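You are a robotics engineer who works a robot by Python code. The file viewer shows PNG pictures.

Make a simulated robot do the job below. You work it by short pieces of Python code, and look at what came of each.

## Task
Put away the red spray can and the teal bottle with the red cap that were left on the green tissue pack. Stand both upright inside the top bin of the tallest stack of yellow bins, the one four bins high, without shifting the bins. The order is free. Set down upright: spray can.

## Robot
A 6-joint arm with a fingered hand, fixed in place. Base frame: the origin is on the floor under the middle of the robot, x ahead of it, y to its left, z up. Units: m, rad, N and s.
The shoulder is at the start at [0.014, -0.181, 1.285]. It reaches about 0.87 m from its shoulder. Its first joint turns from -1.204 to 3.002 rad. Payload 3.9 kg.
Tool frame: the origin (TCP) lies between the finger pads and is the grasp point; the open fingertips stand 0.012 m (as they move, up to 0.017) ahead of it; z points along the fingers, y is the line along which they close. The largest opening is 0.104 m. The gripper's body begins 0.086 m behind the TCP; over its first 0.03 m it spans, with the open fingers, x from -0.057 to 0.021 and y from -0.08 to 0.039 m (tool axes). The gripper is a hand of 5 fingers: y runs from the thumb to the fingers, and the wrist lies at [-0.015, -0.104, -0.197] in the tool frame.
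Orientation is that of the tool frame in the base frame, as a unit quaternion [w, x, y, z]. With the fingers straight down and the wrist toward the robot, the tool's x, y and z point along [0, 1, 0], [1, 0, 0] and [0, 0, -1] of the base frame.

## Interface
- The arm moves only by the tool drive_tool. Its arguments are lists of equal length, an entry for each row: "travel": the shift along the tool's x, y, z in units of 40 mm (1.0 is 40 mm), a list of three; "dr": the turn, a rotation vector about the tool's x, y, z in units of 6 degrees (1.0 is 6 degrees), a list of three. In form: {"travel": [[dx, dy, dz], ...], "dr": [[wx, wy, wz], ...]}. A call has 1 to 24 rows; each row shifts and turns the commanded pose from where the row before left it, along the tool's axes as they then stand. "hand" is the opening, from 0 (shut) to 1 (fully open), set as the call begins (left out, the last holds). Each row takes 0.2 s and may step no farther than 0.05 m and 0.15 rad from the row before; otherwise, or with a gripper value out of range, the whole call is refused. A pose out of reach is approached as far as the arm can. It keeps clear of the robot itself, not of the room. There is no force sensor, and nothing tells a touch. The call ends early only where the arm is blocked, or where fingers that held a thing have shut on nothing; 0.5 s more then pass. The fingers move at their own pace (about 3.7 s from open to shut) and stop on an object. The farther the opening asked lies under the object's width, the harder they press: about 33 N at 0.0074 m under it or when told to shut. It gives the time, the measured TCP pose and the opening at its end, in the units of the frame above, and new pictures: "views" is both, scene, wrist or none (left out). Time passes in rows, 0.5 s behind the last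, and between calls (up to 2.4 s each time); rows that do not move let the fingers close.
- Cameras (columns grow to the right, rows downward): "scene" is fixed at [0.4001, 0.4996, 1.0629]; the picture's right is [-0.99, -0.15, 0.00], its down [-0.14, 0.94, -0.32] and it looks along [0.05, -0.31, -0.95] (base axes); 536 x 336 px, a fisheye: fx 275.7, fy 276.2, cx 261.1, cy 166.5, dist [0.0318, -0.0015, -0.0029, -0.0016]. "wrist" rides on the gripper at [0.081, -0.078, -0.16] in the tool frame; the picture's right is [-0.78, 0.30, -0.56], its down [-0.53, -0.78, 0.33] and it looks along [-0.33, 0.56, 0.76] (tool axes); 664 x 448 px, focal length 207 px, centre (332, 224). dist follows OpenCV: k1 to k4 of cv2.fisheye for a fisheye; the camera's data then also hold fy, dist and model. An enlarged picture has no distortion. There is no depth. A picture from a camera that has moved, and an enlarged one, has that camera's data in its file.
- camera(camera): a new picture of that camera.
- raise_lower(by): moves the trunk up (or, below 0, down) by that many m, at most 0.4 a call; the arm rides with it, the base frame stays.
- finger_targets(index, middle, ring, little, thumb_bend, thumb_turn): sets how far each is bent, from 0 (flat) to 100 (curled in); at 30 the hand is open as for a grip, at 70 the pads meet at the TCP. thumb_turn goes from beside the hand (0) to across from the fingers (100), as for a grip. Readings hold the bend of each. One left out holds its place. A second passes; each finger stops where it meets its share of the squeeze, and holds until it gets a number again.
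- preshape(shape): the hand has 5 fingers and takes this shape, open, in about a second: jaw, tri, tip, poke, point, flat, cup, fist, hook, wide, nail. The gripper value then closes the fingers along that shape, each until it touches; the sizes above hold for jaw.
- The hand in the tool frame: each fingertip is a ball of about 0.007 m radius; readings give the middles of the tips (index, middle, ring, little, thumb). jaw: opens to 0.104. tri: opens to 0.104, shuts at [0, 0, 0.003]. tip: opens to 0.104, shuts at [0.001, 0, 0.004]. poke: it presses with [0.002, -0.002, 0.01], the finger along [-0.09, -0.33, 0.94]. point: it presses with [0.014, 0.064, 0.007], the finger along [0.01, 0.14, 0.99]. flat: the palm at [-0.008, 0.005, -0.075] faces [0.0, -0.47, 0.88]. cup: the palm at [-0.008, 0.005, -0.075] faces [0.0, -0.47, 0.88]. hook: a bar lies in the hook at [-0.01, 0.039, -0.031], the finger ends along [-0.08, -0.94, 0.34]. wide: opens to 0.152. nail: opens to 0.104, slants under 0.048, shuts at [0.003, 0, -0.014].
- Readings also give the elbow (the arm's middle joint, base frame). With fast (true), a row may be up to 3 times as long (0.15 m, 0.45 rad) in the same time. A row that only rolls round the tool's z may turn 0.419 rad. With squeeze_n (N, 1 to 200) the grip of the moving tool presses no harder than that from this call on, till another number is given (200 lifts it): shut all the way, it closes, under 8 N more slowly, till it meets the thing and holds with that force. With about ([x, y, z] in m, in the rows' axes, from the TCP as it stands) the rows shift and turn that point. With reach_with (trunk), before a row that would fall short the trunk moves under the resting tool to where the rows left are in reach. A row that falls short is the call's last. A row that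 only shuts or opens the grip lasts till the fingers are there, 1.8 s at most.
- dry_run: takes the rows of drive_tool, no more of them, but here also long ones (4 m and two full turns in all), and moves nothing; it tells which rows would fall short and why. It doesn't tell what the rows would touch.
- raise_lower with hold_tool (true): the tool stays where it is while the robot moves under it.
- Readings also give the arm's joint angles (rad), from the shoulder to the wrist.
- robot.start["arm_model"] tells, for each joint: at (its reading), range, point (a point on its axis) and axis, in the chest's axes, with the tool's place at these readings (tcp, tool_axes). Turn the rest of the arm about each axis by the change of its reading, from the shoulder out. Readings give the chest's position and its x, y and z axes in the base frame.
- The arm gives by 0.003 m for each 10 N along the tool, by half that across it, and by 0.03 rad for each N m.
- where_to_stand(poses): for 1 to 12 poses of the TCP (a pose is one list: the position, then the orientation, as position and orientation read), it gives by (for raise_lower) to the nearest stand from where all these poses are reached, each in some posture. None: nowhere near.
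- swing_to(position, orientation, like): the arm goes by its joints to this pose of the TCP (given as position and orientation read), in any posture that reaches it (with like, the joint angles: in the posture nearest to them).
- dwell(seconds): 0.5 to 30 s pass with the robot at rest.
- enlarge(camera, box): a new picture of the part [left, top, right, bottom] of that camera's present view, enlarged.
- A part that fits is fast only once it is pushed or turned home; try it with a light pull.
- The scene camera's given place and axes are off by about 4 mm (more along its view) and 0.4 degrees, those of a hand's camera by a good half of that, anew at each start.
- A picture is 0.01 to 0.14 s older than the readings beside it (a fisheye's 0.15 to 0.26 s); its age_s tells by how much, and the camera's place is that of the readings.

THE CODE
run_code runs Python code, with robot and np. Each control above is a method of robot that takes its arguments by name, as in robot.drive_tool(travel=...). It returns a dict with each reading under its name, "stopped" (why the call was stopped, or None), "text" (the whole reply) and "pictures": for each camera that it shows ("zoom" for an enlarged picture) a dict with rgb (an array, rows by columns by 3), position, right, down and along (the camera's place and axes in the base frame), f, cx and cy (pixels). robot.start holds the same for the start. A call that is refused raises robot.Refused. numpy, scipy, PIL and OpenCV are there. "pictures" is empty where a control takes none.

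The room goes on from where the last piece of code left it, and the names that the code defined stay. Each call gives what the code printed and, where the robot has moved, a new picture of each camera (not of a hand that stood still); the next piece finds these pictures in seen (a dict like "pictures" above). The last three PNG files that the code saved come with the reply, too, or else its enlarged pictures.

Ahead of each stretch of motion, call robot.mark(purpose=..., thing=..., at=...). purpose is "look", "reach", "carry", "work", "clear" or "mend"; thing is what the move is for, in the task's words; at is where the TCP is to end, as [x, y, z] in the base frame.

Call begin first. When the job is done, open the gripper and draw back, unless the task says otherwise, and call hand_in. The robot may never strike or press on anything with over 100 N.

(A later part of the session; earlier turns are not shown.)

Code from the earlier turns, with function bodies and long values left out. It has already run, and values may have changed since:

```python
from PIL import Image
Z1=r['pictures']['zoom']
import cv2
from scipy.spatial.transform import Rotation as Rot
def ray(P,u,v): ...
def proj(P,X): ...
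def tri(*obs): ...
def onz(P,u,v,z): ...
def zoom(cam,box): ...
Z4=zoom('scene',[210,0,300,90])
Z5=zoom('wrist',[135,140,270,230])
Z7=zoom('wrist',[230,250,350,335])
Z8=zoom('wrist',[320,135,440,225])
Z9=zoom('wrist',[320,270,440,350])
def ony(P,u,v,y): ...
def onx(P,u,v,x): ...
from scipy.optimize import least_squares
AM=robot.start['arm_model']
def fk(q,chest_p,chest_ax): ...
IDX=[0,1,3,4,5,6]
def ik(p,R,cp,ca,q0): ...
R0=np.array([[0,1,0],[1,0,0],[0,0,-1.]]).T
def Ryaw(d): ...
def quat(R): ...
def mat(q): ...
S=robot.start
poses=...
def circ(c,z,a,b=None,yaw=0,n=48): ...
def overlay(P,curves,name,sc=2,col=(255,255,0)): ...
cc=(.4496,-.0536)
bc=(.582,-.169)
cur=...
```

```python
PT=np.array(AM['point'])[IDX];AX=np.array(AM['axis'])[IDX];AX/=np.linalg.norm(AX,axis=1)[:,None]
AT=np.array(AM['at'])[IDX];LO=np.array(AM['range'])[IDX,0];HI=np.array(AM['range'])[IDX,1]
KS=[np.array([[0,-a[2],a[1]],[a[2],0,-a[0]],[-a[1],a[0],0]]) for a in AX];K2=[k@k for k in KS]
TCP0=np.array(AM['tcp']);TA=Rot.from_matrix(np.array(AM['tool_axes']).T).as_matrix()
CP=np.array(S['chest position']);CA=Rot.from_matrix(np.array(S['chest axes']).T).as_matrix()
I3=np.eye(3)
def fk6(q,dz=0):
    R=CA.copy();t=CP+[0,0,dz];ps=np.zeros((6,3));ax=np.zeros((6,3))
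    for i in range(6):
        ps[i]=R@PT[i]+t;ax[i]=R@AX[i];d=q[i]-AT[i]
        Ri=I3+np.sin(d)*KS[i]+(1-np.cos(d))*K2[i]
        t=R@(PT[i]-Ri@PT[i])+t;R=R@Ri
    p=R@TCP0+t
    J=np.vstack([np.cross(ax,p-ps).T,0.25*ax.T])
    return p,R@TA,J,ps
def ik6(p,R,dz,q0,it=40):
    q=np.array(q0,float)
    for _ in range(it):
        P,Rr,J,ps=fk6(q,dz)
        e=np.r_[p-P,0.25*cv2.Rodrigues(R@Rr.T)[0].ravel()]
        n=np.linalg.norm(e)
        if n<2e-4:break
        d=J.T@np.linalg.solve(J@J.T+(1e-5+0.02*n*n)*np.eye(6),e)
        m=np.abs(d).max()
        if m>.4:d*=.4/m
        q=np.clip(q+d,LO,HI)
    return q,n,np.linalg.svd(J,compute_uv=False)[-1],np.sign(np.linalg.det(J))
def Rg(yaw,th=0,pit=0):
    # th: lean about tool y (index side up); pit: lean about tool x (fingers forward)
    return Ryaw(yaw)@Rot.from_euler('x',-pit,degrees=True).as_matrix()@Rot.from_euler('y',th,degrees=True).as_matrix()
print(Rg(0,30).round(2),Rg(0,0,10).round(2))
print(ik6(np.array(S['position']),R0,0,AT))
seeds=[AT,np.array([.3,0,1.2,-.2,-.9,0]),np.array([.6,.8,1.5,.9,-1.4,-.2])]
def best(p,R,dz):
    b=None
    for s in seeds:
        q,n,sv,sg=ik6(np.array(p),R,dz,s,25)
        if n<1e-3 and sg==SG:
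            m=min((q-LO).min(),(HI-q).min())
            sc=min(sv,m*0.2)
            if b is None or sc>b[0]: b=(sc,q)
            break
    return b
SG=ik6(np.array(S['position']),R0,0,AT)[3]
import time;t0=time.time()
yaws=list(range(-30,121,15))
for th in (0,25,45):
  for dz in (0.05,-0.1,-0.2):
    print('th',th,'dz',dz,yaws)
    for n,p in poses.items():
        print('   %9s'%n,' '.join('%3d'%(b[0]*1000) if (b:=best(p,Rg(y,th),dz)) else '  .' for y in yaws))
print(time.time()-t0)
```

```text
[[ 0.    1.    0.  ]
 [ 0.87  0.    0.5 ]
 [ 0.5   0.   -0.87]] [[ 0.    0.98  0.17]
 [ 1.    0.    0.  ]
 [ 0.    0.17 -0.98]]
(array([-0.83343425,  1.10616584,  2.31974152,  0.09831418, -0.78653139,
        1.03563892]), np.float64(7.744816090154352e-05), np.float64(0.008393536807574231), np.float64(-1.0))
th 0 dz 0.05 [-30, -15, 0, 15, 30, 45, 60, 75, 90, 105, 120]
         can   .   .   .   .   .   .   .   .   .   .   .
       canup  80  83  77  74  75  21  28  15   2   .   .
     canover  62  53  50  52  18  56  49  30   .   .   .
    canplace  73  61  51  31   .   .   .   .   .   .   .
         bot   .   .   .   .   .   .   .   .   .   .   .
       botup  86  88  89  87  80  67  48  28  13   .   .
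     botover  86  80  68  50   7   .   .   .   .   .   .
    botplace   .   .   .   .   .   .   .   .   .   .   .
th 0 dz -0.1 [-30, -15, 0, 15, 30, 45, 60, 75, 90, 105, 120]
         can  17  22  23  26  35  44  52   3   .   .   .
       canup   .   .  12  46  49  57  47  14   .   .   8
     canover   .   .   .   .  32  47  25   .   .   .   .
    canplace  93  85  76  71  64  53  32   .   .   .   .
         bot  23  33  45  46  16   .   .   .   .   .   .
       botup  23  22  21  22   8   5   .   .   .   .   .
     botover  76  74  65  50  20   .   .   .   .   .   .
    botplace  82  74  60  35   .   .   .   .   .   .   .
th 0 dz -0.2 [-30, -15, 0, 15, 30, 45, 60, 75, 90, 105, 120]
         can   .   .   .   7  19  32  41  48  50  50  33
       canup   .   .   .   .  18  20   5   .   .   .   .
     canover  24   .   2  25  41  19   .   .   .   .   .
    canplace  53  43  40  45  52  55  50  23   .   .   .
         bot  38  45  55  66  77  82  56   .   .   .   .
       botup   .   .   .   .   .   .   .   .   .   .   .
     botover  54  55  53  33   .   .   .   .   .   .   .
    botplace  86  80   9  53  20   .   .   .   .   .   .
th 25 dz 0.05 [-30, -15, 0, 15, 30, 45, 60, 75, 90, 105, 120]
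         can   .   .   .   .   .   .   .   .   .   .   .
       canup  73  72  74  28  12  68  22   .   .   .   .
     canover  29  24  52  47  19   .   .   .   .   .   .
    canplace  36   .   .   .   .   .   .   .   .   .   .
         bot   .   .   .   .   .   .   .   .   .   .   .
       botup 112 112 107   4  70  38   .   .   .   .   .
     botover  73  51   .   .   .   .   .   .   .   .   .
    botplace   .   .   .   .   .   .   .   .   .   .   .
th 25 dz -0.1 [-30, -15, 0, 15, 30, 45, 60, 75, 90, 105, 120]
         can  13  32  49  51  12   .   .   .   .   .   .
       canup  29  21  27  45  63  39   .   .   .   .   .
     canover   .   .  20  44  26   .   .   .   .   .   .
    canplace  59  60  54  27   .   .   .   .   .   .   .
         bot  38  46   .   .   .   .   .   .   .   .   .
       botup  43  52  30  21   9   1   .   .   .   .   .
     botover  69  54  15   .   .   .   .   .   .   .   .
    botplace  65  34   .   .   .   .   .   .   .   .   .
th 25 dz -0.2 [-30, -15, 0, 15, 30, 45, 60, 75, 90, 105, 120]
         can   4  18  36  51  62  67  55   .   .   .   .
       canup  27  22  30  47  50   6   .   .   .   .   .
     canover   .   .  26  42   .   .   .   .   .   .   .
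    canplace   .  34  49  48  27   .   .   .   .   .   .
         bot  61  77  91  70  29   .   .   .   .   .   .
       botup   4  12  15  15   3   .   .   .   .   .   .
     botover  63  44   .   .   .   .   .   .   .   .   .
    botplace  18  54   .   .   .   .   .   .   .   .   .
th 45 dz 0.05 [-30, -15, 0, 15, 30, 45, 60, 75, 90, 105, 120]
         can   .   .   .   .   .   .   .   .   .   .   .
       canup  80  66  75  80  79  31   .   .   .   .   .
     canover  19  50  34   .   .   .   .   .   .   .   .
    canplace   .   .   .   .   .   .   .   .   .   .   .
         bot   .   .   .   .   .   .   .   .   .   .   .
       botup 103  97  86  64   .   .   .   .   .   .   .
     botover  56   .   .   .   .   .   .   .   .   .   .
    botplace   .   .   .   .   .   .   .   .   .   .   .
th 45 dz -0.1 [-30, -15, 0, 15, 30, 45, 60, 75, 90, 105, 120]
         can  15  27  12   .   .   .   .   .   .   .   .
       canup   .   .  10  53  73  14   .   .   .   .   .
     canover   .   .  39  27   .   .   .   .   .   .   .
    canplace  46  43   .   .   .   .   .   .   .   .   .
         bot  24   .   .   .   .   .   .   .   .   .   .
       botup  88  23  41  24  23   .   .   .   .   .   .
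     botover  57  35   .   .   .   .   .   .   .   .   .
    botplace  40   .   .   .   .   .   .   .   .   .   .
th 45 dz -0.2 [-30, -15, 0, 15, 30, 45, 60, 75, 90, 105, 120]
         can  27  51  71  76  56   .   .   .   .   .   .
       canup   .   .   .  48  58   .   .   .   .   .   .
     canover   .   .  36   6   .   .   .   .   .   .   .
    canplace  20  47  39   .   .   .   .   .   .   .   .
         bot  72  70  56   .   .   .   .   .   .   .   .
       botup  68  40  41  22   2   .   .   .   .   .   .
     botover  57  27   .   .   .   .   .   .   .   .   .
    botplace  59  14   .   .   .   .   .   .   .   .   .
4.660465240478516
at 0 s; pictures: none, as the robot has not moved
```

```python
seeds=[np.array([.3,0.2,1.2,.0,-.9,0]),np.array([.6,.8,1.5,.9,-1.4,-.2]),np.array([.4,.3,2.1,.3,-1.7,0])]
def best(p,R,dz):
    for s in seeds:
        q,n,sv,sg=ik6(np.array(p),R,dz,s,25)
        if n<1e-3 and sg==SG and q[4]<0:
            m=min((q-LO).min(),(HI-q).min())
            return (min(sv,m*0.2),q)
poses={'can':[.449,-.053,.50],'canmid':[.47,-.15,.75],'canup':[.5,-.33,.98],'canover':[.48,-.50,.98],'canplace':[.48,-.50,.75],'bot':[.582,-.169,.57],'botup':[.6,-.33,1.04],'botover':[.6,-.51,1.04],'botplace':[.6,-.51,.82]}
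yaws=list(range(-60,91,15))
for th,pit in ((0,0),(0,10),(25,0)):
  for dz in (0,-0.1,-0.15):
    print('th',th,'pit',pit,'dz',dz,yaws)
    for n,p in poses.items():
        print('   %9s'%n,' '.join('%3d'%(b[0]*1000) if (b:=best(p,Rg(y,th,pit),dz)) else '  .' for y in yaws), (b[1].round(2) if (b:=best(p,Rg(0,th,pit),dz)) else ''))
```

```text
th 0 pit 0 dz 0 [-60, -45, -30, -15, 0, 15, 30, 45, 60, 75, 90]
         can   .   .   .   .   .   .   .   .   .   .   . 
      canmid   8  11  16  25  36  51  66  78  87  90  76 [ 0.07 -0.22  1.56 -0.22 -0.97  0.  ]
       canup  44  55  63  72  83  82  83  81  56  24   . [ 0.33  0.43  1.96  0.4  -1.59  0.16]
     canover  66  77  67  59  56  57  60  59  51  15   . [ 0.17  1.02  1.71  0.97 -1.16  0.13]
    canplace  97 105  93  80  70  57  32   .   .   .   . [ 0.26  0.59  1.12  0.79 -0.81 -0.34]
         bot   .   .   .   .   .   .   .   .   .   .   . 
       botup  58  67  73  75  76  75  68  55  38  23   . [ 0.73  0.28  1.55  0.28 -1.62 -0.01]
     botover  83  87  86  80  69  53  20   .   .   .   . [ 0.89  0.61  1.1   0.6  -1.42 -0.27]
    botplace  18  41  45  34   .   .   .   .   .   .   . 
th 0 pit 0 dz -0.1 [-60, -45, -30, -15, 0, 15, 30, 45, 60, 75, 90]
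         can   .  13  17  22  23  26  35  44  52   .   . [ 0.19 -0.28  0.72 -0.84 -0.34  0.68]
      canmid   .   .   .   7  23  42  61  77  74  50  25 [ 0.12 -0.28  1.83 -0.25 -1.28 -0.08]
       canup   1   6   9  16  30  47  54  45  23   .   . [ 0.54  0.48  2.03  0.49 -1.85  0.21]
     canover  20  44  49  40  37  43  51  56  17   .   . [ 0.31  1.16  1.78  1.1  -1.31  0.2 ]
    canplace 110 109 105  96  86  77  67  51  22   .   . [ 0.16  0.76  1.46  0.81 -1.   -0.09]
         bot   .   .  23  33  45  46  16   .   .   .   . [ 0.56 -0.1   0.57 -0.21 -0.48  0.18]
       botup  27  32  35  35  35  35  31  21   7   .   . [ 0.94  0.28  1.55  0.28 -1.83 -0.01]
     botover  70  74  78  75  65  50  16   .   .   .   . [ 1.11  0.6   1.08  0.54 -1.6  -0.27]
    botplace  71  80  80  73  59  32   .   .   .   .   . [ 0.78  0.56  0.91  0.61 -1.14 -0.36]
th 0 pit 0 dz -0.15 [-60, -45, -30, -15, 0, 15, 30, 45, 60, 75, 90]
         can   .   .   2   6  10  17  28  38  47  52  49 [ 0.09 -0.35  1.07 -0.59 -0.55  0.32]
      canmid   .   .   .   .  16  37  59  66  49  28   4 [ 0.18 -0.32  1.94 -0.28 -1.44 -0.11]
       canup   .   .   .   .   4  22  31  24   5   .   . [ 0.67  0.48  2.03  0.52 -1.98  0.22]
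     canover   1  20  48  40  38  43  51  36   .   .   . [ 0.47  1.14  1.77  1.12 -1.47  0.19]
    canplace 103  97  91  84  78  73  68  59  42   .   . [ 0.15  0.86  1.58  0.85 -1.07  0.01]
         bot  29  39  44  50  58  68  74  50   .   .   . [ 0.46 -0.11  0.93 -0.16 -0.74  0.1 ]
       botup  15  20  20  20  19  18  15   7   .   .   . [ 1.06  0.27  1.5   0.26 -1.91 -0.02]
     botover  61  63  66  67  61  43   .   .   .   .   . [ 1.25  0.58  1.02  0.48 -1.68 -0.3 ]
    botplace  79  85  85  79  66  46   .   .   .   .   . [ 0.81  0.59  1.02  0.61 -1.26 -0.31]
th 0 pit 10 dz 0 [-60, -45, -30, -15, 0, 15, 30, 45, 60, 75, 90]
         can   .   .   .   .   .   .   .   .   .   .   . 
      canmid   4   7  13  21  35  55  76  94 104  96  75 [-0.02 -0.22  1.59 -0.22 -0.73 -0.01]
       canup  73  86  99  87  79  76  77  81  84  47   1 [ 0.18  0.49  2.05  0.39 -1.35  0.22]
     canover  89  78  61  45  35  42  52  55  45   .   . [-0.11  1.22  1.8   0.97 -0.73  0.32]
    canplace  88  83  76  65  56  52  23   .   .   .   . [ 0.14  0.63  1.19  0.92 -0.6  -0.39]
         bot   .   .   .   .   .   .   .   .   .   .   . 
       botup  75  84 100 106 110 108 102  86  57  31   . [ 0.6   0.32  1.7   0.31 -1.46  0.04]
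     botover  98 103 101  93  81  65  38   .   .   .   . [ 0.7   0.7   1.3   0.74 -1.24 -0.18]
    botplace  46  64  75  61  38   .   .   .   .   .   . [ 0.69  0.53  0.71  0.84 -0.74 -0.6 ]
th 0 pit 10 dz -0.1 [-60, -45, -30, -15, 0, 15, 30, 45, 60, 75, 90]
         can   .   .  22  32  16  26  43  57  42   .   . [ 0.12 -0.17  0.68 -1.89 -0.14  1.78]
      canmid   .   .   .   .  19  46  74  97 105  74  40 [ 0.   -0.3   1.9  -0.23 -1.06 -0.11]
       canup  36  41  42  51  59  57  60  68  69  23   . [ 0.38  0.58  2.15  0.51 -1.61  0.3 ]
     canover  42  56  30   .   .   .  35  50  35   .   . 
    canplace 114 114 106  87  71  67  63  44   .   .   . [ 0.01  0.81  1.53  0.85 -0.72 -0.04]
         bot   .   .  28  23  28  52  35   .   .   .   . [ 0.45 -0.1   0.66 -0.32 -0.29  0.27]
       botup  52  59  60  61  64  68  66  51  28   5   . [ 0.81  0.33  1.72  0.33 -1.69  0.05]
     botover  85  92  94  86  76  63  39   .   .   .   . [ 0.91  0.7   1.32  0.71 -1.45 -0.16]
    botplace  86  99 103  90  73  51   .   .   .   .   . [ 0.6   0.62  1.11  0.74 -0.98 -0.31]
th 0 pit 10 dz -0.15 [-60, -45, -30, -15, 0, 15, 30, 45, 60, 75, 90]
         can   .   0   6  13  14  19  35  50  61  64  21 [ 0.01 -0.33  1.04 -0.88 -0.29  0.62]
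      canmid   .   .   .   .  10  41  73  95  85  57  24 [ 0.06 -0.35  2.01 -0.26 -1.21 -0.15]
       canup  18  19  16  22  51  53  57  66  52   9   . [ 0.52  0.59  2.16  0.57 -1.75  0.32]
     canover  22  47  26   .   .   .  34  50  17   .   . 
    canplace 110 103  94  82  70  67  64  54  26   .   . [-0.03  0.94  1.65  0.87 -0.76  0.09]
         bot  14  37  42  48  57  71  75  54   .   .   . [ 0.35 -0.11  1.01 -0.2  -0.54  0.12]
       botup  39  44  44  42  44  48  47  35  14   .   . [ 0.94  0.32  1.69  0.32 -1.78  0.04]
     botover  74  78  83  83  73  60  32   .   .   .   . [ 1.05  0.68  1.28  0.67 -1.55 -0.18]
    botplace  94 104 105  95  80  60  21   .   .   .   . [ 0.62  0.66  1.22  0.74 -1.09 -0.24]
th 25 pit 0 dz 0 [-60, -45, -30, -15, 0, 15, 30, 45, 60, 75, 90]
         can   .   .   .   .   .   .   .   .   .   .   . 
      canmid  16  28  45  65  85  99 101  85  60  16   . [ 0.06  0.02  1.59  0.44 -0.99  0.04]
       canup  90  82  77  77  80  83  82  39   1   .   . [ 0.23  0.76  1.86  1.04 -1.26  0.38]
     canover  52  36  34  46  54  52  30   .   .   .   . [ 0.29  1.07  1.4   1.51 -1.16 -0.06]
    canplace  79  64  54  43   .   .   .   .   .   .   . 
         bot   .   .   .   .   .   .   .   .   .   .   . 
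       botup  89  96 103 107  96  79  53   .   .   .   . [ 0.71  0.5   1.47  0.84 -1.51  0.2 ]
     botover  98  88  75  56   2   .   .   .   .   .   . [ 1.33  0.66  0.32  0.85 -1.36 -0.51]
    botplace  74  54  16   .   .   .   .   .   .   .   . 
th 25 pit 0 dz -0.1 [-60, -45, -30, -15, 0, 15, 30, 45, 60, 75, 90]
         can  23  32  13  32  49  51  11   .   .   .   . [ 0.19 -0.15  0.92  0.47 -0.47 -0.23]
      canmid   .   8  32  60  85 104 103  74  44  17   0 [ 0.08  0.03  1.89  0.38 -1.28  0.17]
       canup  29  47  56  56  62  72  55  13   .   .   . [ 0.39  0.88  1.95  1.16 -1.42  0.53]
     canover   .   .   .   5  42  51  25   .   .   .   . [ 0.39  1.2   1.49  1.58 -1.27  0.08]
    canplace 104  84  70  66  55  21   .   .   .   .   . [ 0.36  0.83  1.08  1.4  -1.1  -0.37]
         bot  34  28  38  46   .   .   .   .   .   .   . 
       botup  45  49  57  63  61  47  28   .   .   .   . [ 0.9   0.51  1.49  0.85 -1.7   0.28]
     botover  89  81  71  55  13   .   .   .   .   .   . [ 1.41  0.67  0.5   0.79 -1.55 -0.35]
    botplace 101  85  66  33   .   .   .   .   .   .   . 
th 25 pit 0 dz -0.15 [-60, -45, -30, -15, 0, 15, 30, 45, 60, 75, 90]
         can   8  15  18  27  42  56  65  45   .   .   . [ 0.09 -0.19  1.22  0.32 -0.65 -0.09]
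      canmid   .   .  25  56  86 101  82  55  25   .   . [ 0.12  0.03  2.    0.37 -1.42  0.23]
       canup   2  18  51  52  59  70  37   .   .   .   . [ 0.52  0.89  1.96  1.2  -1.53  0.58]
     canover   .   .   .   0  41  50   7   .   .   .   . [ 0.52  1.2   1.5   1.56 -1.39  0.13]
    canplace  89  78  68  66  60  43   .   .   .   .   . [ 0.3   0.92  1.24  1.43 -1.12 -0.22]
         bot  44  52  63  78  66  32   .   .   .   .   . [ 0.49  0.06  0.92  0.58 -0.79 -0.15]
       botup  28  30  37  43  42  31  16   .   .   .   . [ 1.02  0.5   1.46  0.83 -1.79  0.3 ]
     botover  72  79  68  51   .   .   .   .   .   .   . 
    botplace 103  90  73  48   .   .   .   .   .   .   .
at 0 s; pictures: none, as the robot has not moved
```

```python
from scipy.interpolate import BSpline
from scipy.spatial.transform import Slerp
def curve(ctrl,n=400):
    ctrl=np.array(ctrl,float);k=min(2,len(ctrl)-1)
    t=np.r_[[0]*k,np.linspace(0,1,len(ctrl)-k+1),[1]*k]
    return BSpline(t,ctrl,k)(np.linspace(0,1,n))
def plan(ctrl,Ra,Rb,vmax=0.04,ramp=3,nmin=3,rspan=(0,1)):
    C=curve(ctrl);s=np.r_[0,np.cumsum(np.linalg.norm(np.diff(C,axis=0),axis=1))];L=s[-1]
    ang=np.linalg.norm(Rot.from_matrix(Rb@Ra.T).as_rotvec())
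    n=nmin
    while True:
        i=np.arange(n);w=np.minimum(1,np.minimum((i+.7)/(ramp+.7),(n-1-i+.7)/(ramp+.7)));w/=w.sum()
        if w.max()*L<=vmax and w.max()*ang/(rspan[1]-rspan[0])<=0.11:break
        n+=1
    u=np.minimum(np.cumsum(w),1);sl=Slerp([0,1],Rot.from_matrix([Ra,Rb]))
    return [(np.array([np.interp(x*L,s,C[:,j]) for j in range(3)]),sl(np.clip((x-rspan[0])/(rspan[1]-rspan[0]),0,1)).as_matrix()) for x in u]
def rows(p,R,path):
    T=[];D=[]
    for p2,R2 in path:
        T.append((R.T@(p2-p)/0.04).tolist());D.append((Rot.from_matrix(R.T@R2).as_rotvec()/np.radians(6)).tolist());p,R=p2,R2
    return dict(travel=T,dr=D)
def check(path,q,dz,verbose=False):
    out=[];
    for p,R in path:
        q2,n,sv,sg=ik6(p,R,dz,q);out.append((n,sv,min((q2-LO).min(),(HI-q2).min()),np.abs(q2-q).max()));q=q2
        if verbose:print(p.round(3),q.round(2),round(n,4),round(sv,3),sg,fk6(q,dz)[3][2].round(2))
    o=np.array(out);return q,'n %d err %.4f sv %.3f marg %.2f dq %.2f'%(len(path),o[:,0].max(),o[:,1].min(),o[:,2].min(),o[:,3].max())
for dz in(-0.11,-0.13):
  for th,y1,y2 in((0,45,35),(10,35,25),(15,25,15),(15,30,20),(20,20,12)):
    Ra,Rb=Rg(y1,th,3),Rg(y2,th,3)
    q=ik6(np.array([.45,-.054,.505]),Ra,dz,seeds[0])[0]
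    q,a=check(plan([[.45,-.054,.505],[.45,-.054,.70],[.52,-.27,.985],[.47,-.51,.975]],Ra,Rb),q,dz)
    q,b=check(plan([[.47,-.51,.975],[.47,-.51,.755]],Rb,Rb),q,dz)
    print('can',dz,th,y1,y2,a,'|',b)
  for th,y1,y2 in((0,15,-10),(0,10,0),(10,5,-15),(10,0,-30),(10,0,0)):
    Ra,Rb=Rg(y1,th,3),Rg(y2,th,3)
    q=ik6(np.array([.583,-.17,.575]),Ra,dz,seeds[0])[0]
    q,a=check(plan([[.583,-.17,.575],[.583,-.17,.78],[.59,-.24,1.05],[.605,-.52,1.04]],Ra,Rb),q,dz)
    q,b=check(plan([[.605,-.52,1.04],[.605,-.52,.825]],Rb,Rb),q,dz)
    print('bot',dz,th,y1,y2,a,'|',b)
```

```text
can -0.11 0 45 35 n 23 err 0.0001 sv 0.046 marg 0.18 dq 0.16 | n 9 err 0.0001 sv 0.046 marg 0.57 dq 0.07
can -0.11 10 35 25 n 23 err 0.0001 sv 0.048 marg 0.22 dq 0.16 | n 9 err 0.0002 sv 0.048 marg 0.53 dq 0.08
can -0.11 15 25 15 n 23 err 0.0001 sv 0.043 marg 0.23 dq 0.16 | n 9 err 0.0002 sv 0.043 marg 0.65 dq 0.08
can -0.11 15 30 20 n 23 err 0.0001 sv 0.047 marg 0.25 dq 0.17 | n 9 err 0.0002 sv 0.047 marg 0.54 dq 0.08
can -0.11 20 20 12 n 23 err 0.0001 sv 0.044 marg 0.25 dq 0.17 | n 9 err 0.0002 sv 0.044 marg 0.65 dq 0.08
bot -0.11 0 15 -10 n 21 err 0.0001 sv 0.072 marg 0.21 dq 0.16 | n 9 err 0.0001 sv 0.071 marg 0.46 dq 0.09
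bot -0.11 0 10 0 n 21 err 0.0002 sv 0.065 marg 0.21 dq 0.16 | n 9 err 0.0001 sv 0.060 marg 0.46 dq 0.08
bot -0.11 10 5 -15 n 21 err 0.0001 sv 0.067 marg 0.23 dq 0.16 | n 9 err 0.0001 sv 0.063 marg 0.48 dq 0.08
bot -0.11 10 0 -30 n 21 err 0.0001 sv 0.072 marg 0.22 dq 0.16 | n 9 err 0.0001 sv 0.079 marg 0.48 dq 0.09
bot -0.11 10 0 0 n 21 err 0.0001 sv 0.049 marg 0.24 dq 0.16 | n 9 err 0.0001 sv 0.033 marg 0.46 dq 0.08
can -0.13 0 45 35 n 23 err 0.0001 sv 0.046 marg 0.17 dq 0.15 | n 9 err 0.0001 sv 0.046 marg 0.52 dq 0.07
can -0.13 10 35 25 n 23 err 0.0001 sv 0.047 marg 0.21 dq 0.15 | n 9 err 0.0001 sv 0.047 marg 0.49 dq 0.07
can -0.13 15 25 15 n 23 err 0.0001 sv 0.042 marg 0.21 dq 0.15 | n 9 err 0.0001 sv 0.043 marg 0.61 dq 0.07
can -0.13 15 30 20 n 23 err 0.0001 sv 0.047 marg 0.24 dq 0.15 | n 9 err 0.0002 sv 0.047 marg 0.50 dq 0.07
can -0.13 20 20 12 n 23 err 0.0001 sv 0.043 marg 0.24 dq 0.15 | n 9 err 0.0002 sv 0.043 marg 0.60 dq 0.07
bot -0.13 0 15 -10 n 21 err 0.0001 sv 0.071 marg 0.17 dq 0.14 | n 9 err 0.0001 sv 0.071 marg 0.43 dq 0.08
bot -0.13 0 10 0 n 21 err 0.0002 sv 0.063 marg 0.17 dq 0.14 | n 9 err 0.0001 sv 0.063 marg 0.43 dq 0.08
bot -0.13 10 5 -15 n 21 err 0.0001 sv 0.066 marg 0.19 dq 0.14 | n 9 err 0.0001 sv 0.066 marg 0.45 dq 0.08
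bot -0.13 10 0 -30 n 21 err 0.0001 sv 0.077 marg 0.18 dq 0.14 | n 9 err 0.0001 sv 0.077 marg 0.44 dq 0.08
bot -0.13 10 0 0 n 21 err 0.0002 sv 0.047 marg 0.19 dq 0.16 | n 9 err 0.0001 sv 0.040 marg 0.43 dq 0.08
at 0 s; pictures: none, as the robot has not moved
```

```python
Rc=Rg(32,12,3)
cmd=[np.array(S['position']),mat(S['orientation'])]
path=plan([cmd[0],[.42,-.12,.84],[.449,-.054,.70]],cmd[1],Rc,vmax=0.045,ramp=2)
print(check(path,AT,0,True)[1])
print(robot.dry_run(**rows(*cmd,path))['text'])
print(robot.where_to_stand(poses=[[.45,-.054,.505]+quat(Rc),[.47,-.51,.975]+quat(Rg(24,12,3)),[.47,-.51,.755]+quat(Rg(24,12,3)),[.583,-.17,.575]+quat(Rg(10,5,3)),[.6,-.33,1.04]+quat(Rg(0,5,3)),[.605,-.52,1.04]+quat(Rg(-15,5,3)),[.605,-.52,.82]+quat(Rg(-15,5,3))])['text'])
```

```text
[ 0.297 -0.32   0.87 ] [-0.7   0.91  2.34  0.22 -0.9   0.75] 0.0 0.026 -1.0 [-0.1  -0.44  1.11]
[ 0.311 -0.297  0.866] [-0.54  0.65  2.34  0.31 -1.06  0.44] 0.0 0.047 -1.0 [-0.1  -0.38  1.04]
[ 0.332 -0.262  0.858] [-0.37  0.38  2.3   0.32 -1.22  0.16] 0.0 0.064 -1.0 [-0.07 -0.31  0.99]
[ 0.354 -0.226  0.846] [-0.26  0.19  2.23  0.29 -1.3  -0.03] 0.0 0.076 -1.0 [-0.05 -0.24  0.96]
[ 0.374 -0.191  0.832] [-0.17  0.04  2.14  0.26 -1.33 -0.18] 0.0001 0.087 -1.0 [-0.02 -0.2   0.95]
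[ 0.394 -0.158  0.814] [-0.11 -0.06  2.03  0.25 -1.31 -0.29] 0.0 0.098 -1.0 [ 0.   -0.16  0.95]
[ 0.412 -0.126  0.792] [-0.05 -0.13  1.9   0.25 -1.27 -0.38] 0.0 0.108 -1.0 [ 0.02 -0.14  0.95]
[ 0.428 -0.097  0.765] [ 0.01 -0.17  1.75  0.28 -1.2  -0.46] 0.0 0.115 -1.0 [ 0.04 -0.13  0.96]
[ 0.441 -0.072  0.732] [ 0.07 -0.18  1.57  0.33 -1.12 -0.55] 0.0 0.116 -1.0 [ 0.06 -0.12  0.96]
[ 0.447 -0.059  0.71 ] [ 0.11 -0.18  1.45  0.38 -1.06 -0.61] 0.0 0.113 -1.0 [ 0.08 -0.12  0.96]
[ 0.449 -0.054  0.7  ] [ 0.13 -0.17  1.39  0.4  -1.03 -0.64] 0.0 0.111 -1.0 [ 0.08 -0.12  0.96]
n 11 err 0.0001 sv 0.026 marg 0.17 dq 0.31
would fall short: row 6, 7, 8, 9, 10 (row 6: the arm would meet the robot's body; short by 0.032 m and 0.052 rad; another posture of the arm reaches the last pose; with reach_with the robot looks for a place from which the rows are in reach)
fingertips at the last pose, as now bent (base frame): [[0.496, -0.017, 0.702], [0.506, -0.03, 0.698], [0.515, -0.045, 0.698], [0.523, -0.063, 0.713], [0.4, -0.084, 0.696]]
by: -0.1
at 0 s; pictures: scene, wrist
```

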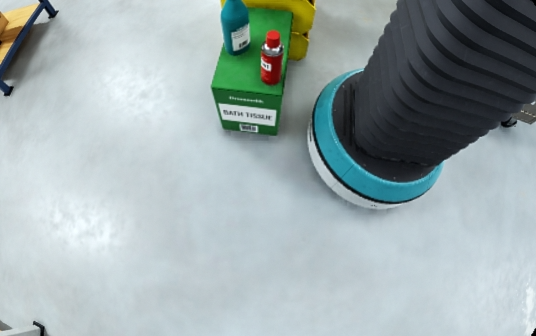

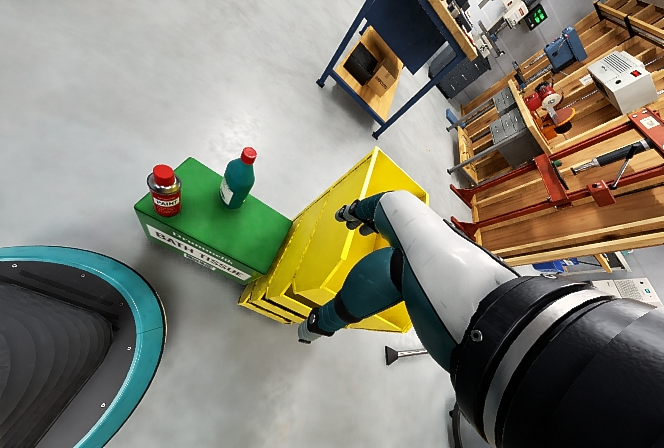

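```python
dz=-0.13
for th,y1,y2 in((12,45,28),(15,40,25),(20,30,18),(20,38,20),(25,20,12),(25,30,15),(30,20,8),(35,12,3)):
    Ra,Rb=Rg(y1,th,3),Rg(y2,th,3)
    p1=plan([cmd[0],[.44,-.16,.84],[.449,-.054,.70]],cmd[1],Ra,vmax=0.045,ramp=2,rspan=(0,.8))
    p2=plan([[.449,-.054,.70],[.449,-.054,.505-dz]],Ra,Ra)
    q,a=check(p1+p2,AT,0)
    print(th,y1,a,q.round(2),fk6(q)[3][2].round(3))
    print('   ',robot.dry_run(**rows(*cmd,p1+p2))['text'].split('\n')[0])
    p3=plan([[.45,-.054,.505],[.45,-.054,.62],[.52,-.27,.985],[.47,-.51,.975]],Ra,Rb)
    p4=plan([[.47,-.51,.975],[.47,-.51,.755]],Rb,Rb)
    q,a=check(p3,q,dz);q,b=check(p4,q,dz);print('   ',a,'|',b)
    print('   ',robot.dry_run(**rows(*cmd,p1[3::3]+p2[-1:]+[(p-[0,0,dz],R) for p,R in (p3+p4)[1::2]]))['text'].split('\n')[0])
```

```text
12 45 n 15 err 0.0001 sv 0.024 marg 0.18 dq 0.31 [ 0.31 -0.1   0.97  0.64 -0.95 -1.  ] [ 0.138 -0.148  0.978]
    every row is in reach
    n 22 err 0.0001 sv 0.050 marg 0.29 dq 0.16 | n 9 err 0.0002 sv 0.050 marg 0.39 dq 0.08
    every row is in reach
15 40 n 14 err 0.0001 sv 0.025 marg 0.18 dq 0.31 [ 0.3  -0.1   0.97  0.66 -0.93 -0.92] [ 0.135 -0.151  0.977]
    every row is in reach
    n 22 err 0.0001 sv 0.049 marg 0.29 dq 0.16 | n 9 err 0.0002 sv 0.048 marg 0.39 dq 0.08
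    would fall short: row 3, 4, 5, 6, 7 (row 3: the arm would meet the robot's body; short by 0.036 m and 0.035 rad; another posture of the arm reaches the last pose; with reach_with the robot looks for a place from which the rows are in reach)
20 30 n 14 err 0.0001 sv 0.025 marg 0.18 dq 0.29 [ 0.26 -0.09  1.    0.69 -0.87 -0.76] [ 0.124 -0.153  0.972]
    would fall short: row 10, 11 (row 10: the arm would meet the robot's body; short by 0.023 m and 0.0 rad; another posture of the arm reaches the last pose; with reach_with the robot looks for a place from which the rows are in reach)
    n 22 err 0.0002 sv 0.048 marg 0.30 dq 0.16 | n 9 err 0.0002 sv 0.047 marg 0.46 dq 0.08
    would fall short: row 3, 4, 5, 6, 7 (row 3: the arm would meet the robot's body; short by 0.032 m and 0.035 rad; another posture of the arm reaches the last pose; with reach_with the robot looks for a place from which the rows are in reach)
20 38 n 14 err 0.0001 sv 0.024 marg 0.18 dq 0.30 [ 0.34 -0.07  0.9   0.75 -0.95 -0.91] [ 0.147 -0.16   0.981]
    every row is in reach
    n 22 err 0.0002 sv 0.048 marg 0.32 dq 0.17 | n 9 err 0.0002 sv 0.044 marg 0.42 dq 0.08
    every row is in reach
25 20 n 14 err 0.0001 sv 0.025 marg 0.18 dq 0.28 [ 0.22 -0.08  1.04  0.72 -0.8  -0.61] [ 0.11  -0.155  0.968]
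    would fall short: row 10, 11 (row 10: the arm would meet the robot's body; short by 0.021 m and 0.0 rad; another posture of the arm reaches the last pose; with reach_with the robot looks for a place from which the rows are in reach)
    n 22 err 0.0002 sv 0.045 marg 0.31 dq 0.15 | n 9 err 0.0001 sv 0.045 marg 0.53 dq 0.08
    would fall short: row 3, 4, 5, 6 (row 3: the arm would meet the robot's body; short by 0.067 m and 0.052 rad; another posture of the arm reaches the last pose; with reach_with the robot looks for a place from which the rows are in reach)
25 30 n 14 err 0.0001 sv 0.024 marg 0.18 dq 0.29 [ 0.31 -0.05  0.92  0.81 -0.91 -0.8 ] [ 0.14  -0.165  0.978]
    every row is in reach
    n 22 err 0.0002 sv 0.047 marg 0.34 dq 0.17 | n 9 err 0.0001 sv 0.039 marg 0.46 dq 0.09
    every row is in reach
30 20 n 14 err 0.0001 sv 0.024 marg 0.18 dq 0.27 [ 0.26 -0.04  0.97  0.86 -0.83 -0.66] [ 0.123 -0.168  0.971]
    every row is in reach
    n 22 err 0.0002 sv 0.044 marg 0.35 dq 0.16 | n 9 err 0.0001 sv 0.040 marg 0.58 dq 0.09
    every row is in reach
35 12 n 14 err 0.0001 sv 0.024 marg 0.18 dq 0.25 [ 0.22 -0.03  0.99  0.94 -0.76 -0.58] [ 0.111 -0.171  0.967]
    every row is in reach
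    n 22 err 0.0001 sv 0.041 marg 0.36 dq 0.16 | n 9 err 0.0001 sv 0.038 marg 0.67 dq 0.10
    every row is in reach
at 0 s; pictures: scene, wrist
```

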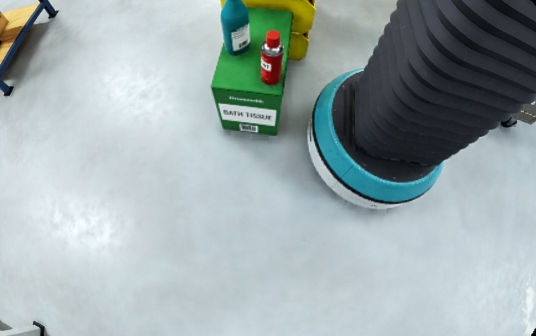

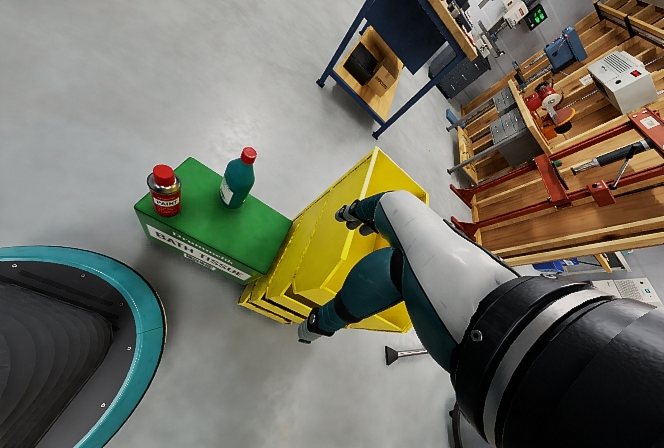

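```python
Rc=Rg(40,20,3)
def go(path,dry=True,**kw):
    global last
    rw=rows(*cmd,path)
    if dry:
        t=robot.dry_run(**rw)['text']
        if not t.startswith('every row'):
            print('NOT MOVED:',t);return None
    r=robot.drive_tool(**rw,**kw);last=r
    cmd[0],cmd[1]=path[-1][0].copy(),path[-1][1].copy()
    print(r['text']);print('stopped',r['stopped'],'err',(np.array(r['position'])-cmd[0]).round(4),np.degrees(Rot.from_matrix(mat(r['orientation'])@cmd[1].T).as_rotvec()).round(2))
    return r
robot.mark(purpose='reach',thing='red spray can',at=[.450,-.054,.507])
r=go(plan([cmd[0],[.44,-.17,.84],[.449,-.056,.71]],cmd[1],Rc,vmax=0.04,ramp=3,rspan=(0,.85)),views='wrist')
if r and not r['stopped']:
    W1=r['pictures']['wrist']
    r=robot.raise_lower(by=-0.13);last=r;print(r['text'])
```

```text
t: 3.6
position: [0.4507, -0.0562, 0.7103]
orientation: [-0.147, 0.412, 0.894, 0.097]
finger_gap: 0.1036
shape: jaw
bend: [30.0, 30.0, 30.0, 30.0, 30.0, 97.0]
fingertips: [[0.0065, 0.0575, 0.0029], [-0.0117, 0.059, 0.0037], [-0.0284, 0.0585, 0.0005], [-0.0426, 0.0572, -0.0195], [0.0003, -0.0594, 0.002]]
joint angles: [0.232, -0.084, 0.0, 1.311, 0.635, -1.206, -0.719]
elbow: [0.113, -0.1535, 0.9688]
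joints allow a turn about the tool's z of: [0.175, -0.873]
trunk travel left (down, up): [-0.388, 0.069]
chest position: [-0.0262, -0.0019, 1.2852]
chest axes: [[0.9999, 0.0, -0.0146], [0.0, 1.0, 0.0017], [0.0146, -0.0017, 0.9999]]
stopped None err [ 0.0017 -0.0002  0.0003] [ 0.06  0.05 -0.01]
t: 5.0
position: [0.4512, -0.0555, 0.6541]
orientation: [-0.148, 0.412, 0.894, 0.097]
finger_gap: 0.1036
shape: jaw
bend: [30.0, 30.0, 30.0, 30.0, 30.0, 97.0]
fingertips: [[0.0065, 0.0575, 0.0029], [-0.0117, 0.059, 0.0037], [-0.0284, 0.0585, 0.0005], [-0.0426, 0.0572, -0.0195], [0.0003, -0.0594, 0.002]]
joint angles: [0.234, -0.091, 0.0, 1.358, 0.625, -1.222, -0.709]
elbow: [0.1143, -0.1519, 0.9054]
out of reach, approached as far as the arm can: row 1 (row 1: the arm would meet the robot's body; short by 0.072 m and 0.0 rad)
trunk travel left (down, up): [-0.329, 0.128]
chest position: [-0.0174, -0.0017, 1.2255]
chest axes: [[0.999, 0.0001, -0.045], [0.0, 1.0, 0.0017], [0.045, -0.0016, 0.999]]
at 5 s; pictures: scene, wrist
```

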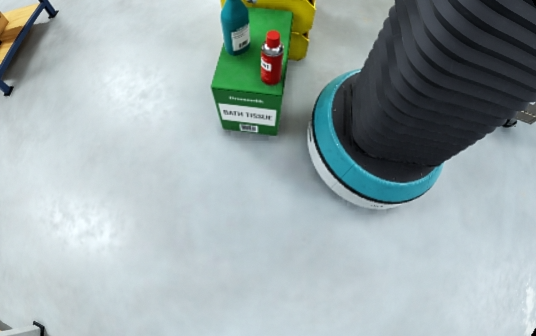

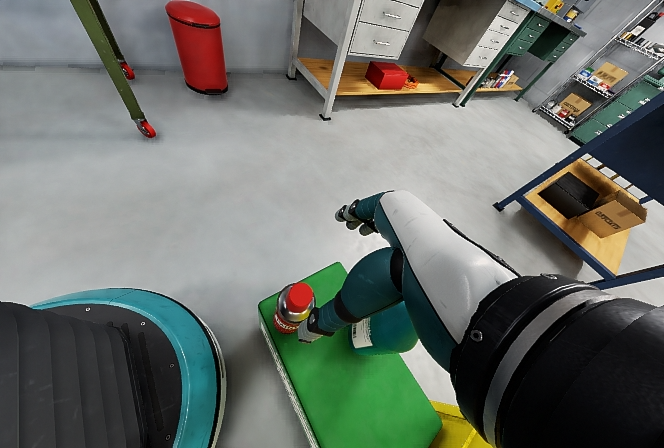

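```python
def setchest(r):
    global CP,CA
    CP=np.array(r['chest position']);CA=Rot.from_matrix(np.array(r['chest axes']).T).as_matrix()
def setchest_dz(r,d):
    global CP,CA
    setchest(r);CP=CP+[-d*0.147,0,d];CA=Rot.from_euler('y',-d*0.51).as_matrix()@CA
def Q(r): return np.array(r['joint angles'])[IDX]
cmd=[np.array(last['position']),mat(last['orientation'])]
setchest(last);print(fk6(Q(last))[0])
for d in (0,-.03,-.05,-.07):
    setchest_dz(last,d)
    print(d)
    for n,p,R in (('can',[.45,-.054,.507],Rc),('can+',[.45,-.054,.56],Rc),('can++',[.46,-.08,.65],Rc),('canup',[.5,-.33,.97],Rg(25,20,3)),('canover',[.48,-.51,.975],Rg(18,20,3)),('canpl',[.48,-.51,.755],Rg(18,20,3)),('bot',[.583,-.17,.575],Rg(10,10,3)),('bot+',[.583,-.18,.75],Rg(10,10,3)),('botup',[.6,-.32,1.04],Rg(0,10,3)),('botov',[.61,-.52,1.04],Rg(-20,10,3)),('botpl',[.61,-.52,.82],Rg(-20,10,3))):
        b=best(p,R,0)
        print('  ',n,(round(b[0],3),b[1].round(2),fk6(b[1])[3][2].round(3)) if b else None)
setchest(last)
print(robot.dry_run(**rows(*cmd,plan([cmd[0],[.45,-.054,.507]],cmd[1],Rc,vmax=.02)))['text'])
Z10=zoom('wrist',[250,270,360,345])
```

```text
[ 0.45115293 -0.05176586  0.65499157]
0
   can None
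   can+ (np.float64(0.052), array([ 0.4 , -0.05,  0.8 ,  0.81, -0.93, -1.  ]), array([ 0.167, -0.161,  0.926]))
   can++ (np.float64(0.076), array([ 0.27, -0.02,  1.3 ,  0.7 , -1.21, -0.74]), array([ 0.125, -0.172,  0.909]))
   canup (np.float64(0.074), array([ 0.44,  0.83,  1.77,  1.36, -1.46, -0.05]), array([ 0.137, -0.423,  1.031]))
   canover (np.float64(0.05), array([ 0.54,  1.07,  1.28,  1.59, -1.45, -0.41]), array([ 0.124, -0.469,  1.1  ]))
   canpl None
   bot None
   bot+ (np.float64(0.085), array([ 0.42,  0.02,  1.38,  0.31, -1.09, -0.17]), array([ 0.173, -0.187,  0.928]))
   botup (np.float64(0.062), array([ 0.8 ,  0.4 ,  1.66,  0.54, -1.7 ,  0.16]), array([ 0.254, -0.308,  1.023]))
   botov (np.float64(0.074), array([ 0.94,  0.67,  1.21,  0.57, -1.44,  0.16]), array([ 0.245, -0.383,  1.085]))
   botpl (np.float64(0.057), array([ 0.73,  0.56,  0.86,  0.6 , -0.93, -0.  ]), array([ 0.225, -0.354,  1.027]))
-0.03
   can (np.float64(0.024), array([ 0.51, -0.04,  0.56,  0.91, -0.84, -1.15]), array([ 0.2  , -0.165,  0.91 ]))
   can+ (np.float64(0.067), array([ 0.31, -0.07,  1.06,  0.72, -1.04, -0.87]), array([ 0.139, -0.157,  0.882]))
   can++ (np.float64(0.075), array([ 0.25, -0.03,  1.45,  0.67, -1.3 , -0.66]), array([ 0.118, -0.17 ,  0.875]))
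   canup (np.float64(0.069), array([ 0.49,  0.88,  1.81,  1.4 , -1.48,  0.  ]), array([ 0.143, -0.434,  1.015]))
   canover (np.float64(0.047), array([ 0.57,  1.12,  1.32,  1.63, -1.47, -0.36]), array([ 0.124, -0.477,  1.084]))
   canpl (np.float64(0.034), array([ 0.6 ,  0.8 ,  0.79,  1.42, -1.31, -0.86]), array([ 0.172, -0.416,  1.012]))
   bot (np.float64(0.05), array([ 0.57,  0.01,  0.71,  0.48, -0.59, -0.43]), array([ 0.215, -0.181,  0.92 ]))
   bot+ (np.float64(0.085), array([ 0.43,  0.03,  1.48,  0.3 , -1.19, -0.14]), array([ 0.175, -0.187,  0.897]))
   botup (np.float64(0.048), array([ 0.87,  0.41,  1.68,  0.56, -1.77,  0.18]), array([ 0.269, -0.31 ,  1.007]))
   botov (np.float64(0.073), array([ 1.  ,  0.67,  1.22,  0.57, -1.51,  0.16]), array([ 0.255, -0.385,  1.067]))
   botpl (np.float64(0.068), array([ 0.71,  0.59,  1.  ,  0.6 , -1.02,  0.07]), array([ 0.218, -0.363,  0.994]))
-0.05
   can (np.float64(0.056), array([ 0.4 , -0.06,  0.84,  0.8 , -0.94, -1.  ]), array([ 0.165, -0.161,  0.87 ]))
   can+ (np.float64(0.066), array([ 0.28, -0.07,  1.19,  0.68, -1.11, -0.81]), array([ 0.128, -0.155,  0.857]))
   can++ (np.float64(0.074), array([ 0.24, -0.03,  1.54,  0.66, -1.35, -0.62]), array([ 0.116, -0.169,  0.853]))
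   canup (np.float64(0.066), array([ 0.53,  0.91,  1.83,  1.43, -1.5 ,  0.04]), array([ 0.148, -0.439,  1.005]))
   canover (np.float64(0.046), array([ 0.6 ,  1.15,  1.34,  1.65, -1.49, -0.33]), array([ 0.125, -0.48 ,  1.072]))
   canpl (np.float64(0.043), array([ 0.54,  0.85,  0.92,  1.47, -1.31, -0.77]), array([ 0.156, -0.427,  0.992]))
   bot (np.float64(0.07), array([ 0.51,  0.  ,  0.89,  0.41, -0.69, -0.35]), array([ 0.198, -0.18 ,  0.887]))
   bot+ (np.float64(0.086), array([ 0.44,  0.03,  1.55,  0.29, -1.25, -0.12]), array([ 0.178, -0.188,  0.876]))
   botup (np.float64(0.039), array([ 0.92,  0.41,  1.69,  0.56, -1.81,  0.19]), array([ 0.279, -0.311,  0.997]))
   botov (np.float64(0.072), array([ 1.05,  0.68,  1.23,  0.56, -1.55,  0.16]), array([ 0.262, -0.386,  1.057]))
   botpl (np.float64(0.073), array([ 0.71,  0.61,  1.07,  0.61, -1.07,  0.1 ]), array([ 0.216, -0.369,  0.975]))
-0.07
   can (np.float64(0.068), array([ 0.34, -0.06,  1.02,  0.74, -1.01, -0.91]), array([ 0.146, -0.158,  0.841]))
   can+ (np.float64(0.064), array([ 0.25, -0.08,  1.31,  0.65, -1.17, -0.76]), array([ 0.119, -0.152,  0.834]))
   can++ (np.float64(0.074), array([ 0.24, -0.03,  1.62,  0.65, -1.41, -0.58]), array([ 0.115, -0.168,  0.831]))
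   canup (np.float64(0.063), array([ 0.57,  0.93,  1.85,  1.46, -1.52,  0.07]), array([ 0.153, -0.444,  0.994]))
   canover (np.float64(0.044), array([ 0.63,  1.17,  1.36,  1.66, -1.52, -0.3 ]), array([ 0.127, -0.483,  1.06 ]))
   canpl (np.float64(0.049), array([ 0.5 ,  0.89,  1.02,  1.51, -1.31, -0.7 ]), array([ 0.145, -0.437,  0.976]))
   bot (np.float64(0.081), array([ 0.47,  0.  ,  1.03,  0.37, -0.77, -0.3 ]), array([ 0.188, -0.18 ,  0.859]))
   bot+ (np.float64(0.086), array([ 0.46,  0.03,  1.61,  0.29, -1.31, -0.1 ]), array([ 0.183, -0.188,  0.857]))
   botup (np.float64(0.03), array([ 0.98,  0.41,  1.69,  0.57, -1.86,  0.2 ]), array([ 0.289, -0.311,  0.988]))
   botov (np.float64(0.071), array([ 1.11,  0.68,  1.23,  0.55, -1.6 ,  0.16]), array([ 0.27 , -0.386,  1.047]))
   botpl (np.float64(0.077), array([ 0.71,  0.64,  1.14,  0.61, -1.13,  0.13]), array([ 0.215, -0.376,  0.957]))
would fall short: row 9, 10 (row 9: the arm is stretched; short by 0.013 m and 0.0 rad; the last pose is in reach with the trunk moved by -0.1 m; with reach_with the robot looks for a place from which the rows are in reach)
fingertips at the last pose, as now bent (base frame): [[0.49, -0.012, 0.507], [0.501, -0.023, 0.501], [0.512, -0.036, 0.499], [0.523, -0.054, 0.511], [0.404, -0.091, 0.5]]
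at 5 s; pictures: scene, wrist, 038_zoom.png
```

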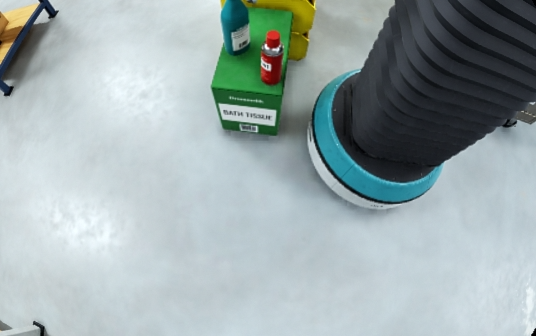

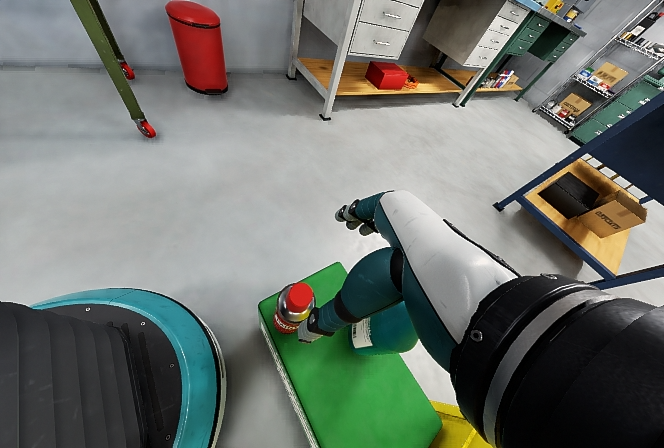

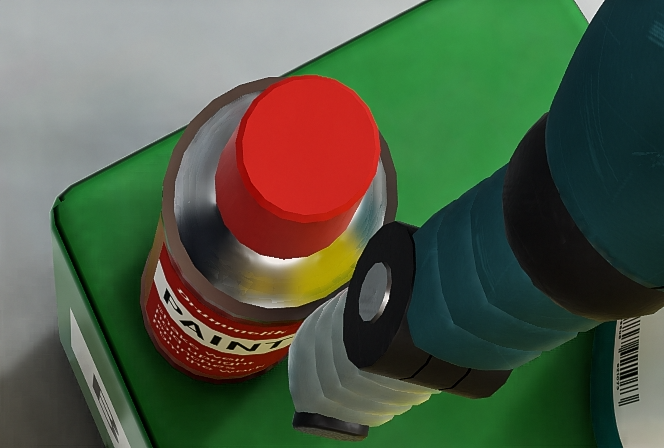

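```python
print(tri((Z4,365,232),(Z5,139,157),(Z10,310,147)))
print(tri((Z5,139,157),(Z10,310,147)),tri((Z4,365,232),(Z10,310,147)))
print(onz(Z10,310,147,.518),Z10['position'])
cc=(.4496,-.0545)
overlay(Z10,[circ(cc,.518,.018),circ(cc,.481,.0195),circ(cc,.464,.033),circ(cc,.32,.033)],'a.png')
for d,z,y in((0,.595,44),(-.06,.535,44),(-.06,.507,44),(-.06,.54,47),(-.06,.58,50),(-.06,.62,50)):
    setchest_dz(last,d);b=best([.45,-.054,z],Rg(y,20,3),0);print(d,z,y,(round(b[0],3),b[1].round(2),fk6(b[1])[3][2].round(3)) if b else None)
setchest(last)
```

```text
(array([ 0.4497, -0.0511,  0.519 ]), [0.0016, 0.0031, 0.0032])
(array([ 0.4567, -0.0452,  0.4973]), [0.0009, 0.0009]) (array([ 0.4499, -0.0486,  0.523 ]), [0.0005, 0.0005])
[ 0.4507 -0.0478  0.518 ] [ 0.3719 -0.0954  0.8255]
0 0.595 44 (np.float64(0.068), array([ 0.34, -0.06,  1.01,  0.74, -1.09, -0.93]), array([ 0.149, -0.159,  0.918]))
-0.06 0.535 44 (np.float64(0.068), array([ 0.34, -0.06,  1.07,  0.73, -1.1 , -0.91]), array([ 0.146, -0.158,  0.852]))
-0.06 0.507 44 (np.float64(0.06), array([ 0.41, -0.05,  0.87,  0.79, -1.01, -1.02]), array([ 0.168, -0.161,  0.861]))
-0.06 0.54 47 (np.float64(0.068), array([ 0.36, -0.06,  1.06,  0.73, -1.15, -0.95]), array([ 0.152, -0.159,  0.854]))
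-0.06 0.58 50 (np.float64(0.067), array([ 0.32, -0.07,  1.24,  0.7 , -1.29, -0.88]), array([ 0.142, -0.157,  0.851]))
-0.06 0.62 50 (np.float64(0.065), array([ 0.29, -0.08,  1.41,  0.67, -1.4 , -0.79]), array([ 0.132, -0.154,  0.848]))
at 5 s; pictures: a.png
```

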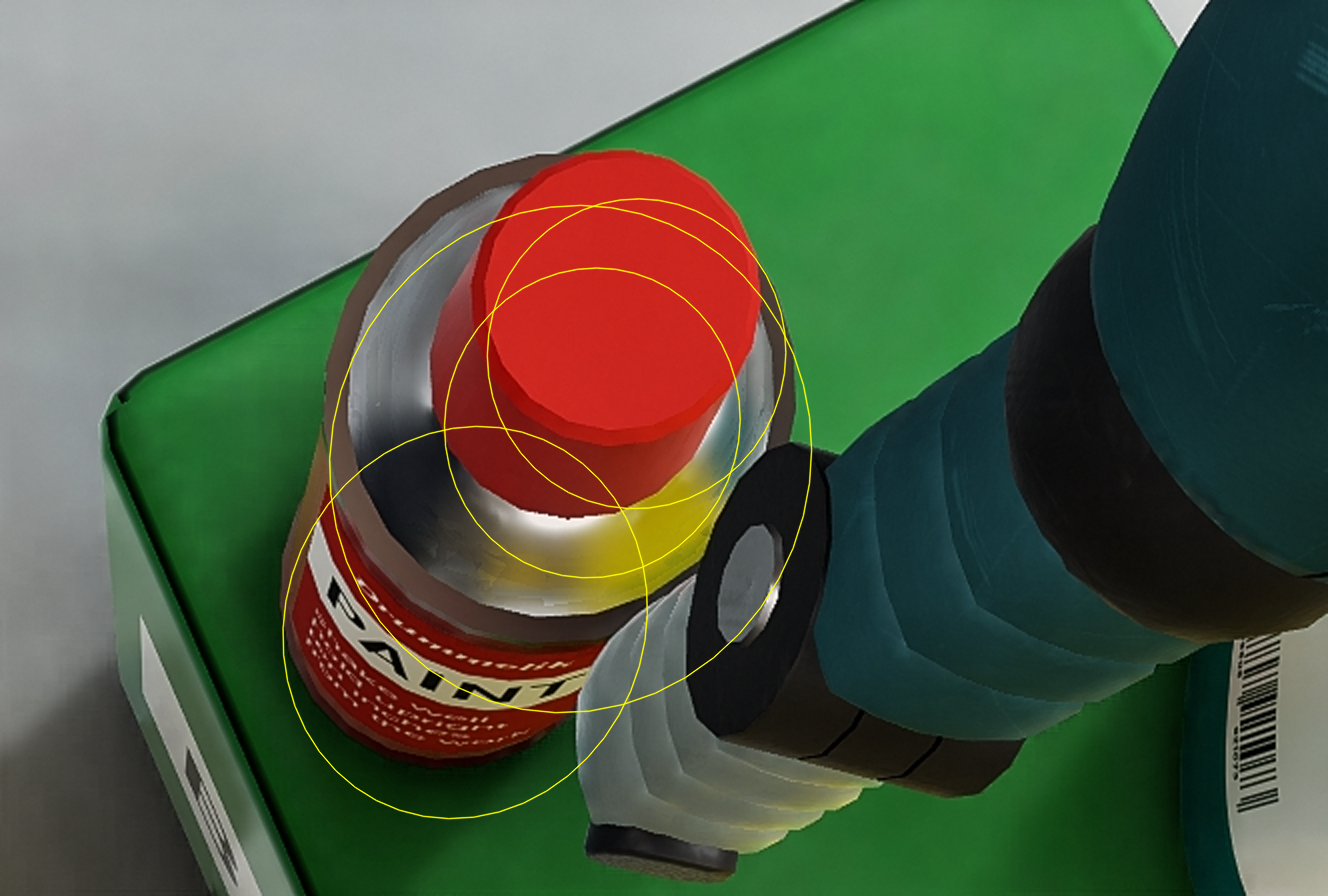

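```python
W0=S['pictures']['wrist'];W2=seen['wrist']
Rc=Rg(45,20,3)
off=Rc@np.array([-.003,0,.007]);print(off)
g=np.array([.451,-.049,.500])-off;print(g)
robot.mark(purpose='reach',thing='red spray can',at=g.round(3).tolist())
r=go(plan([cmd[0],[g[0],g[1],.60]],cmd[1],Rc,vmax=.025,ramp=1),hand=0.75)
if r and not r['stopped']:
    W3=robot.camera(camera='wrist')['pictures']['wrist']
    Z11=zoom('wrist',[250,250,360,325])
    r=robot.raise_lower(by=-0.055);last=r;print(r['text'])
    Z12=zoom('wrist',[255,235,375,325])
```

```text
[ 5.81874420e-04 -1.90770495e-05 -7.59348788e-03]
[ 0.45041813 -0.04898092  0.50759349]
t: 6.2
position: [0.4501, -0.0493, 0.5975]
orientation: [-0.148, 0.375, 0.911, 0.092]
finger_gap: 0.0802
shape: jaw
bend: [40.0, 40.0, 40.0, 40.0, 38.0, 99.0]
fingertips: [[0.0062, 0.046, 0.0041], [-0.0098, 0.0466, 0.0039], [-0.0269, 0.0463, -0.0004], [-0.0425, 0.0478, -0.0133], [0.0001, -0.0465, 0.0028]]
joint angles: [0.337, -0.079, 0.0, 1.04, 0.712, -1.101, -0.918]
elbow: [0.1453, -0.1544, 0.9158]
joints allow a turn about the tool's z of: [0.349, -0.349]
trunk travel left (down, up): [-0.329, 0.128]
chest position: [-0.0172, -0.0017, 1.2256]
chest axes: [[0.999, 0.0001, -0.0452], [0.0, 1.0, 0.0016], [0.0452, -0.0016, 0.999]]
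stopped None err [-0.0003 -0.0003 -0.0025] [ 0.04 -0.31 -0.32]
t: 7.5
position: [0.4501, -0.0482, 0.5447]
orientation: [-0.15, 0.372, 0.911, 0.093]
finger_gap: 0.0805
shape: jaw
bend: [40.0, 40.0, 40.0, 40.0, 38.0, 99.0]
fingertips: [[0.0062, 0.046, 0.0041], [-0.0098, 0.0466, 0.0039], [-0.0269, 0.0463, -0.0004], [-0.0425, 0.0478, -0.0133], [0.0001, -0.0465, 0.0028]]
joint angles: [0.337, -0.08, 0.0, 1.112, 0.702, -1.127, -0.902]
elbow: [0.1433, -0.1576, 0.8576]
trunk travel left (down, up): [-0.274, 0.183]
chest position: [-0.0043, -0.0019, 1.1689]
chest axes: [[0.996, 0.0001, -0.0898], [0.0, 1.0, 0.0016], [0.0898, -0.0016, 0.996]]
at 8 s; pictures: scene, wrist, 043_zoom.png, 045_zoom.png
```

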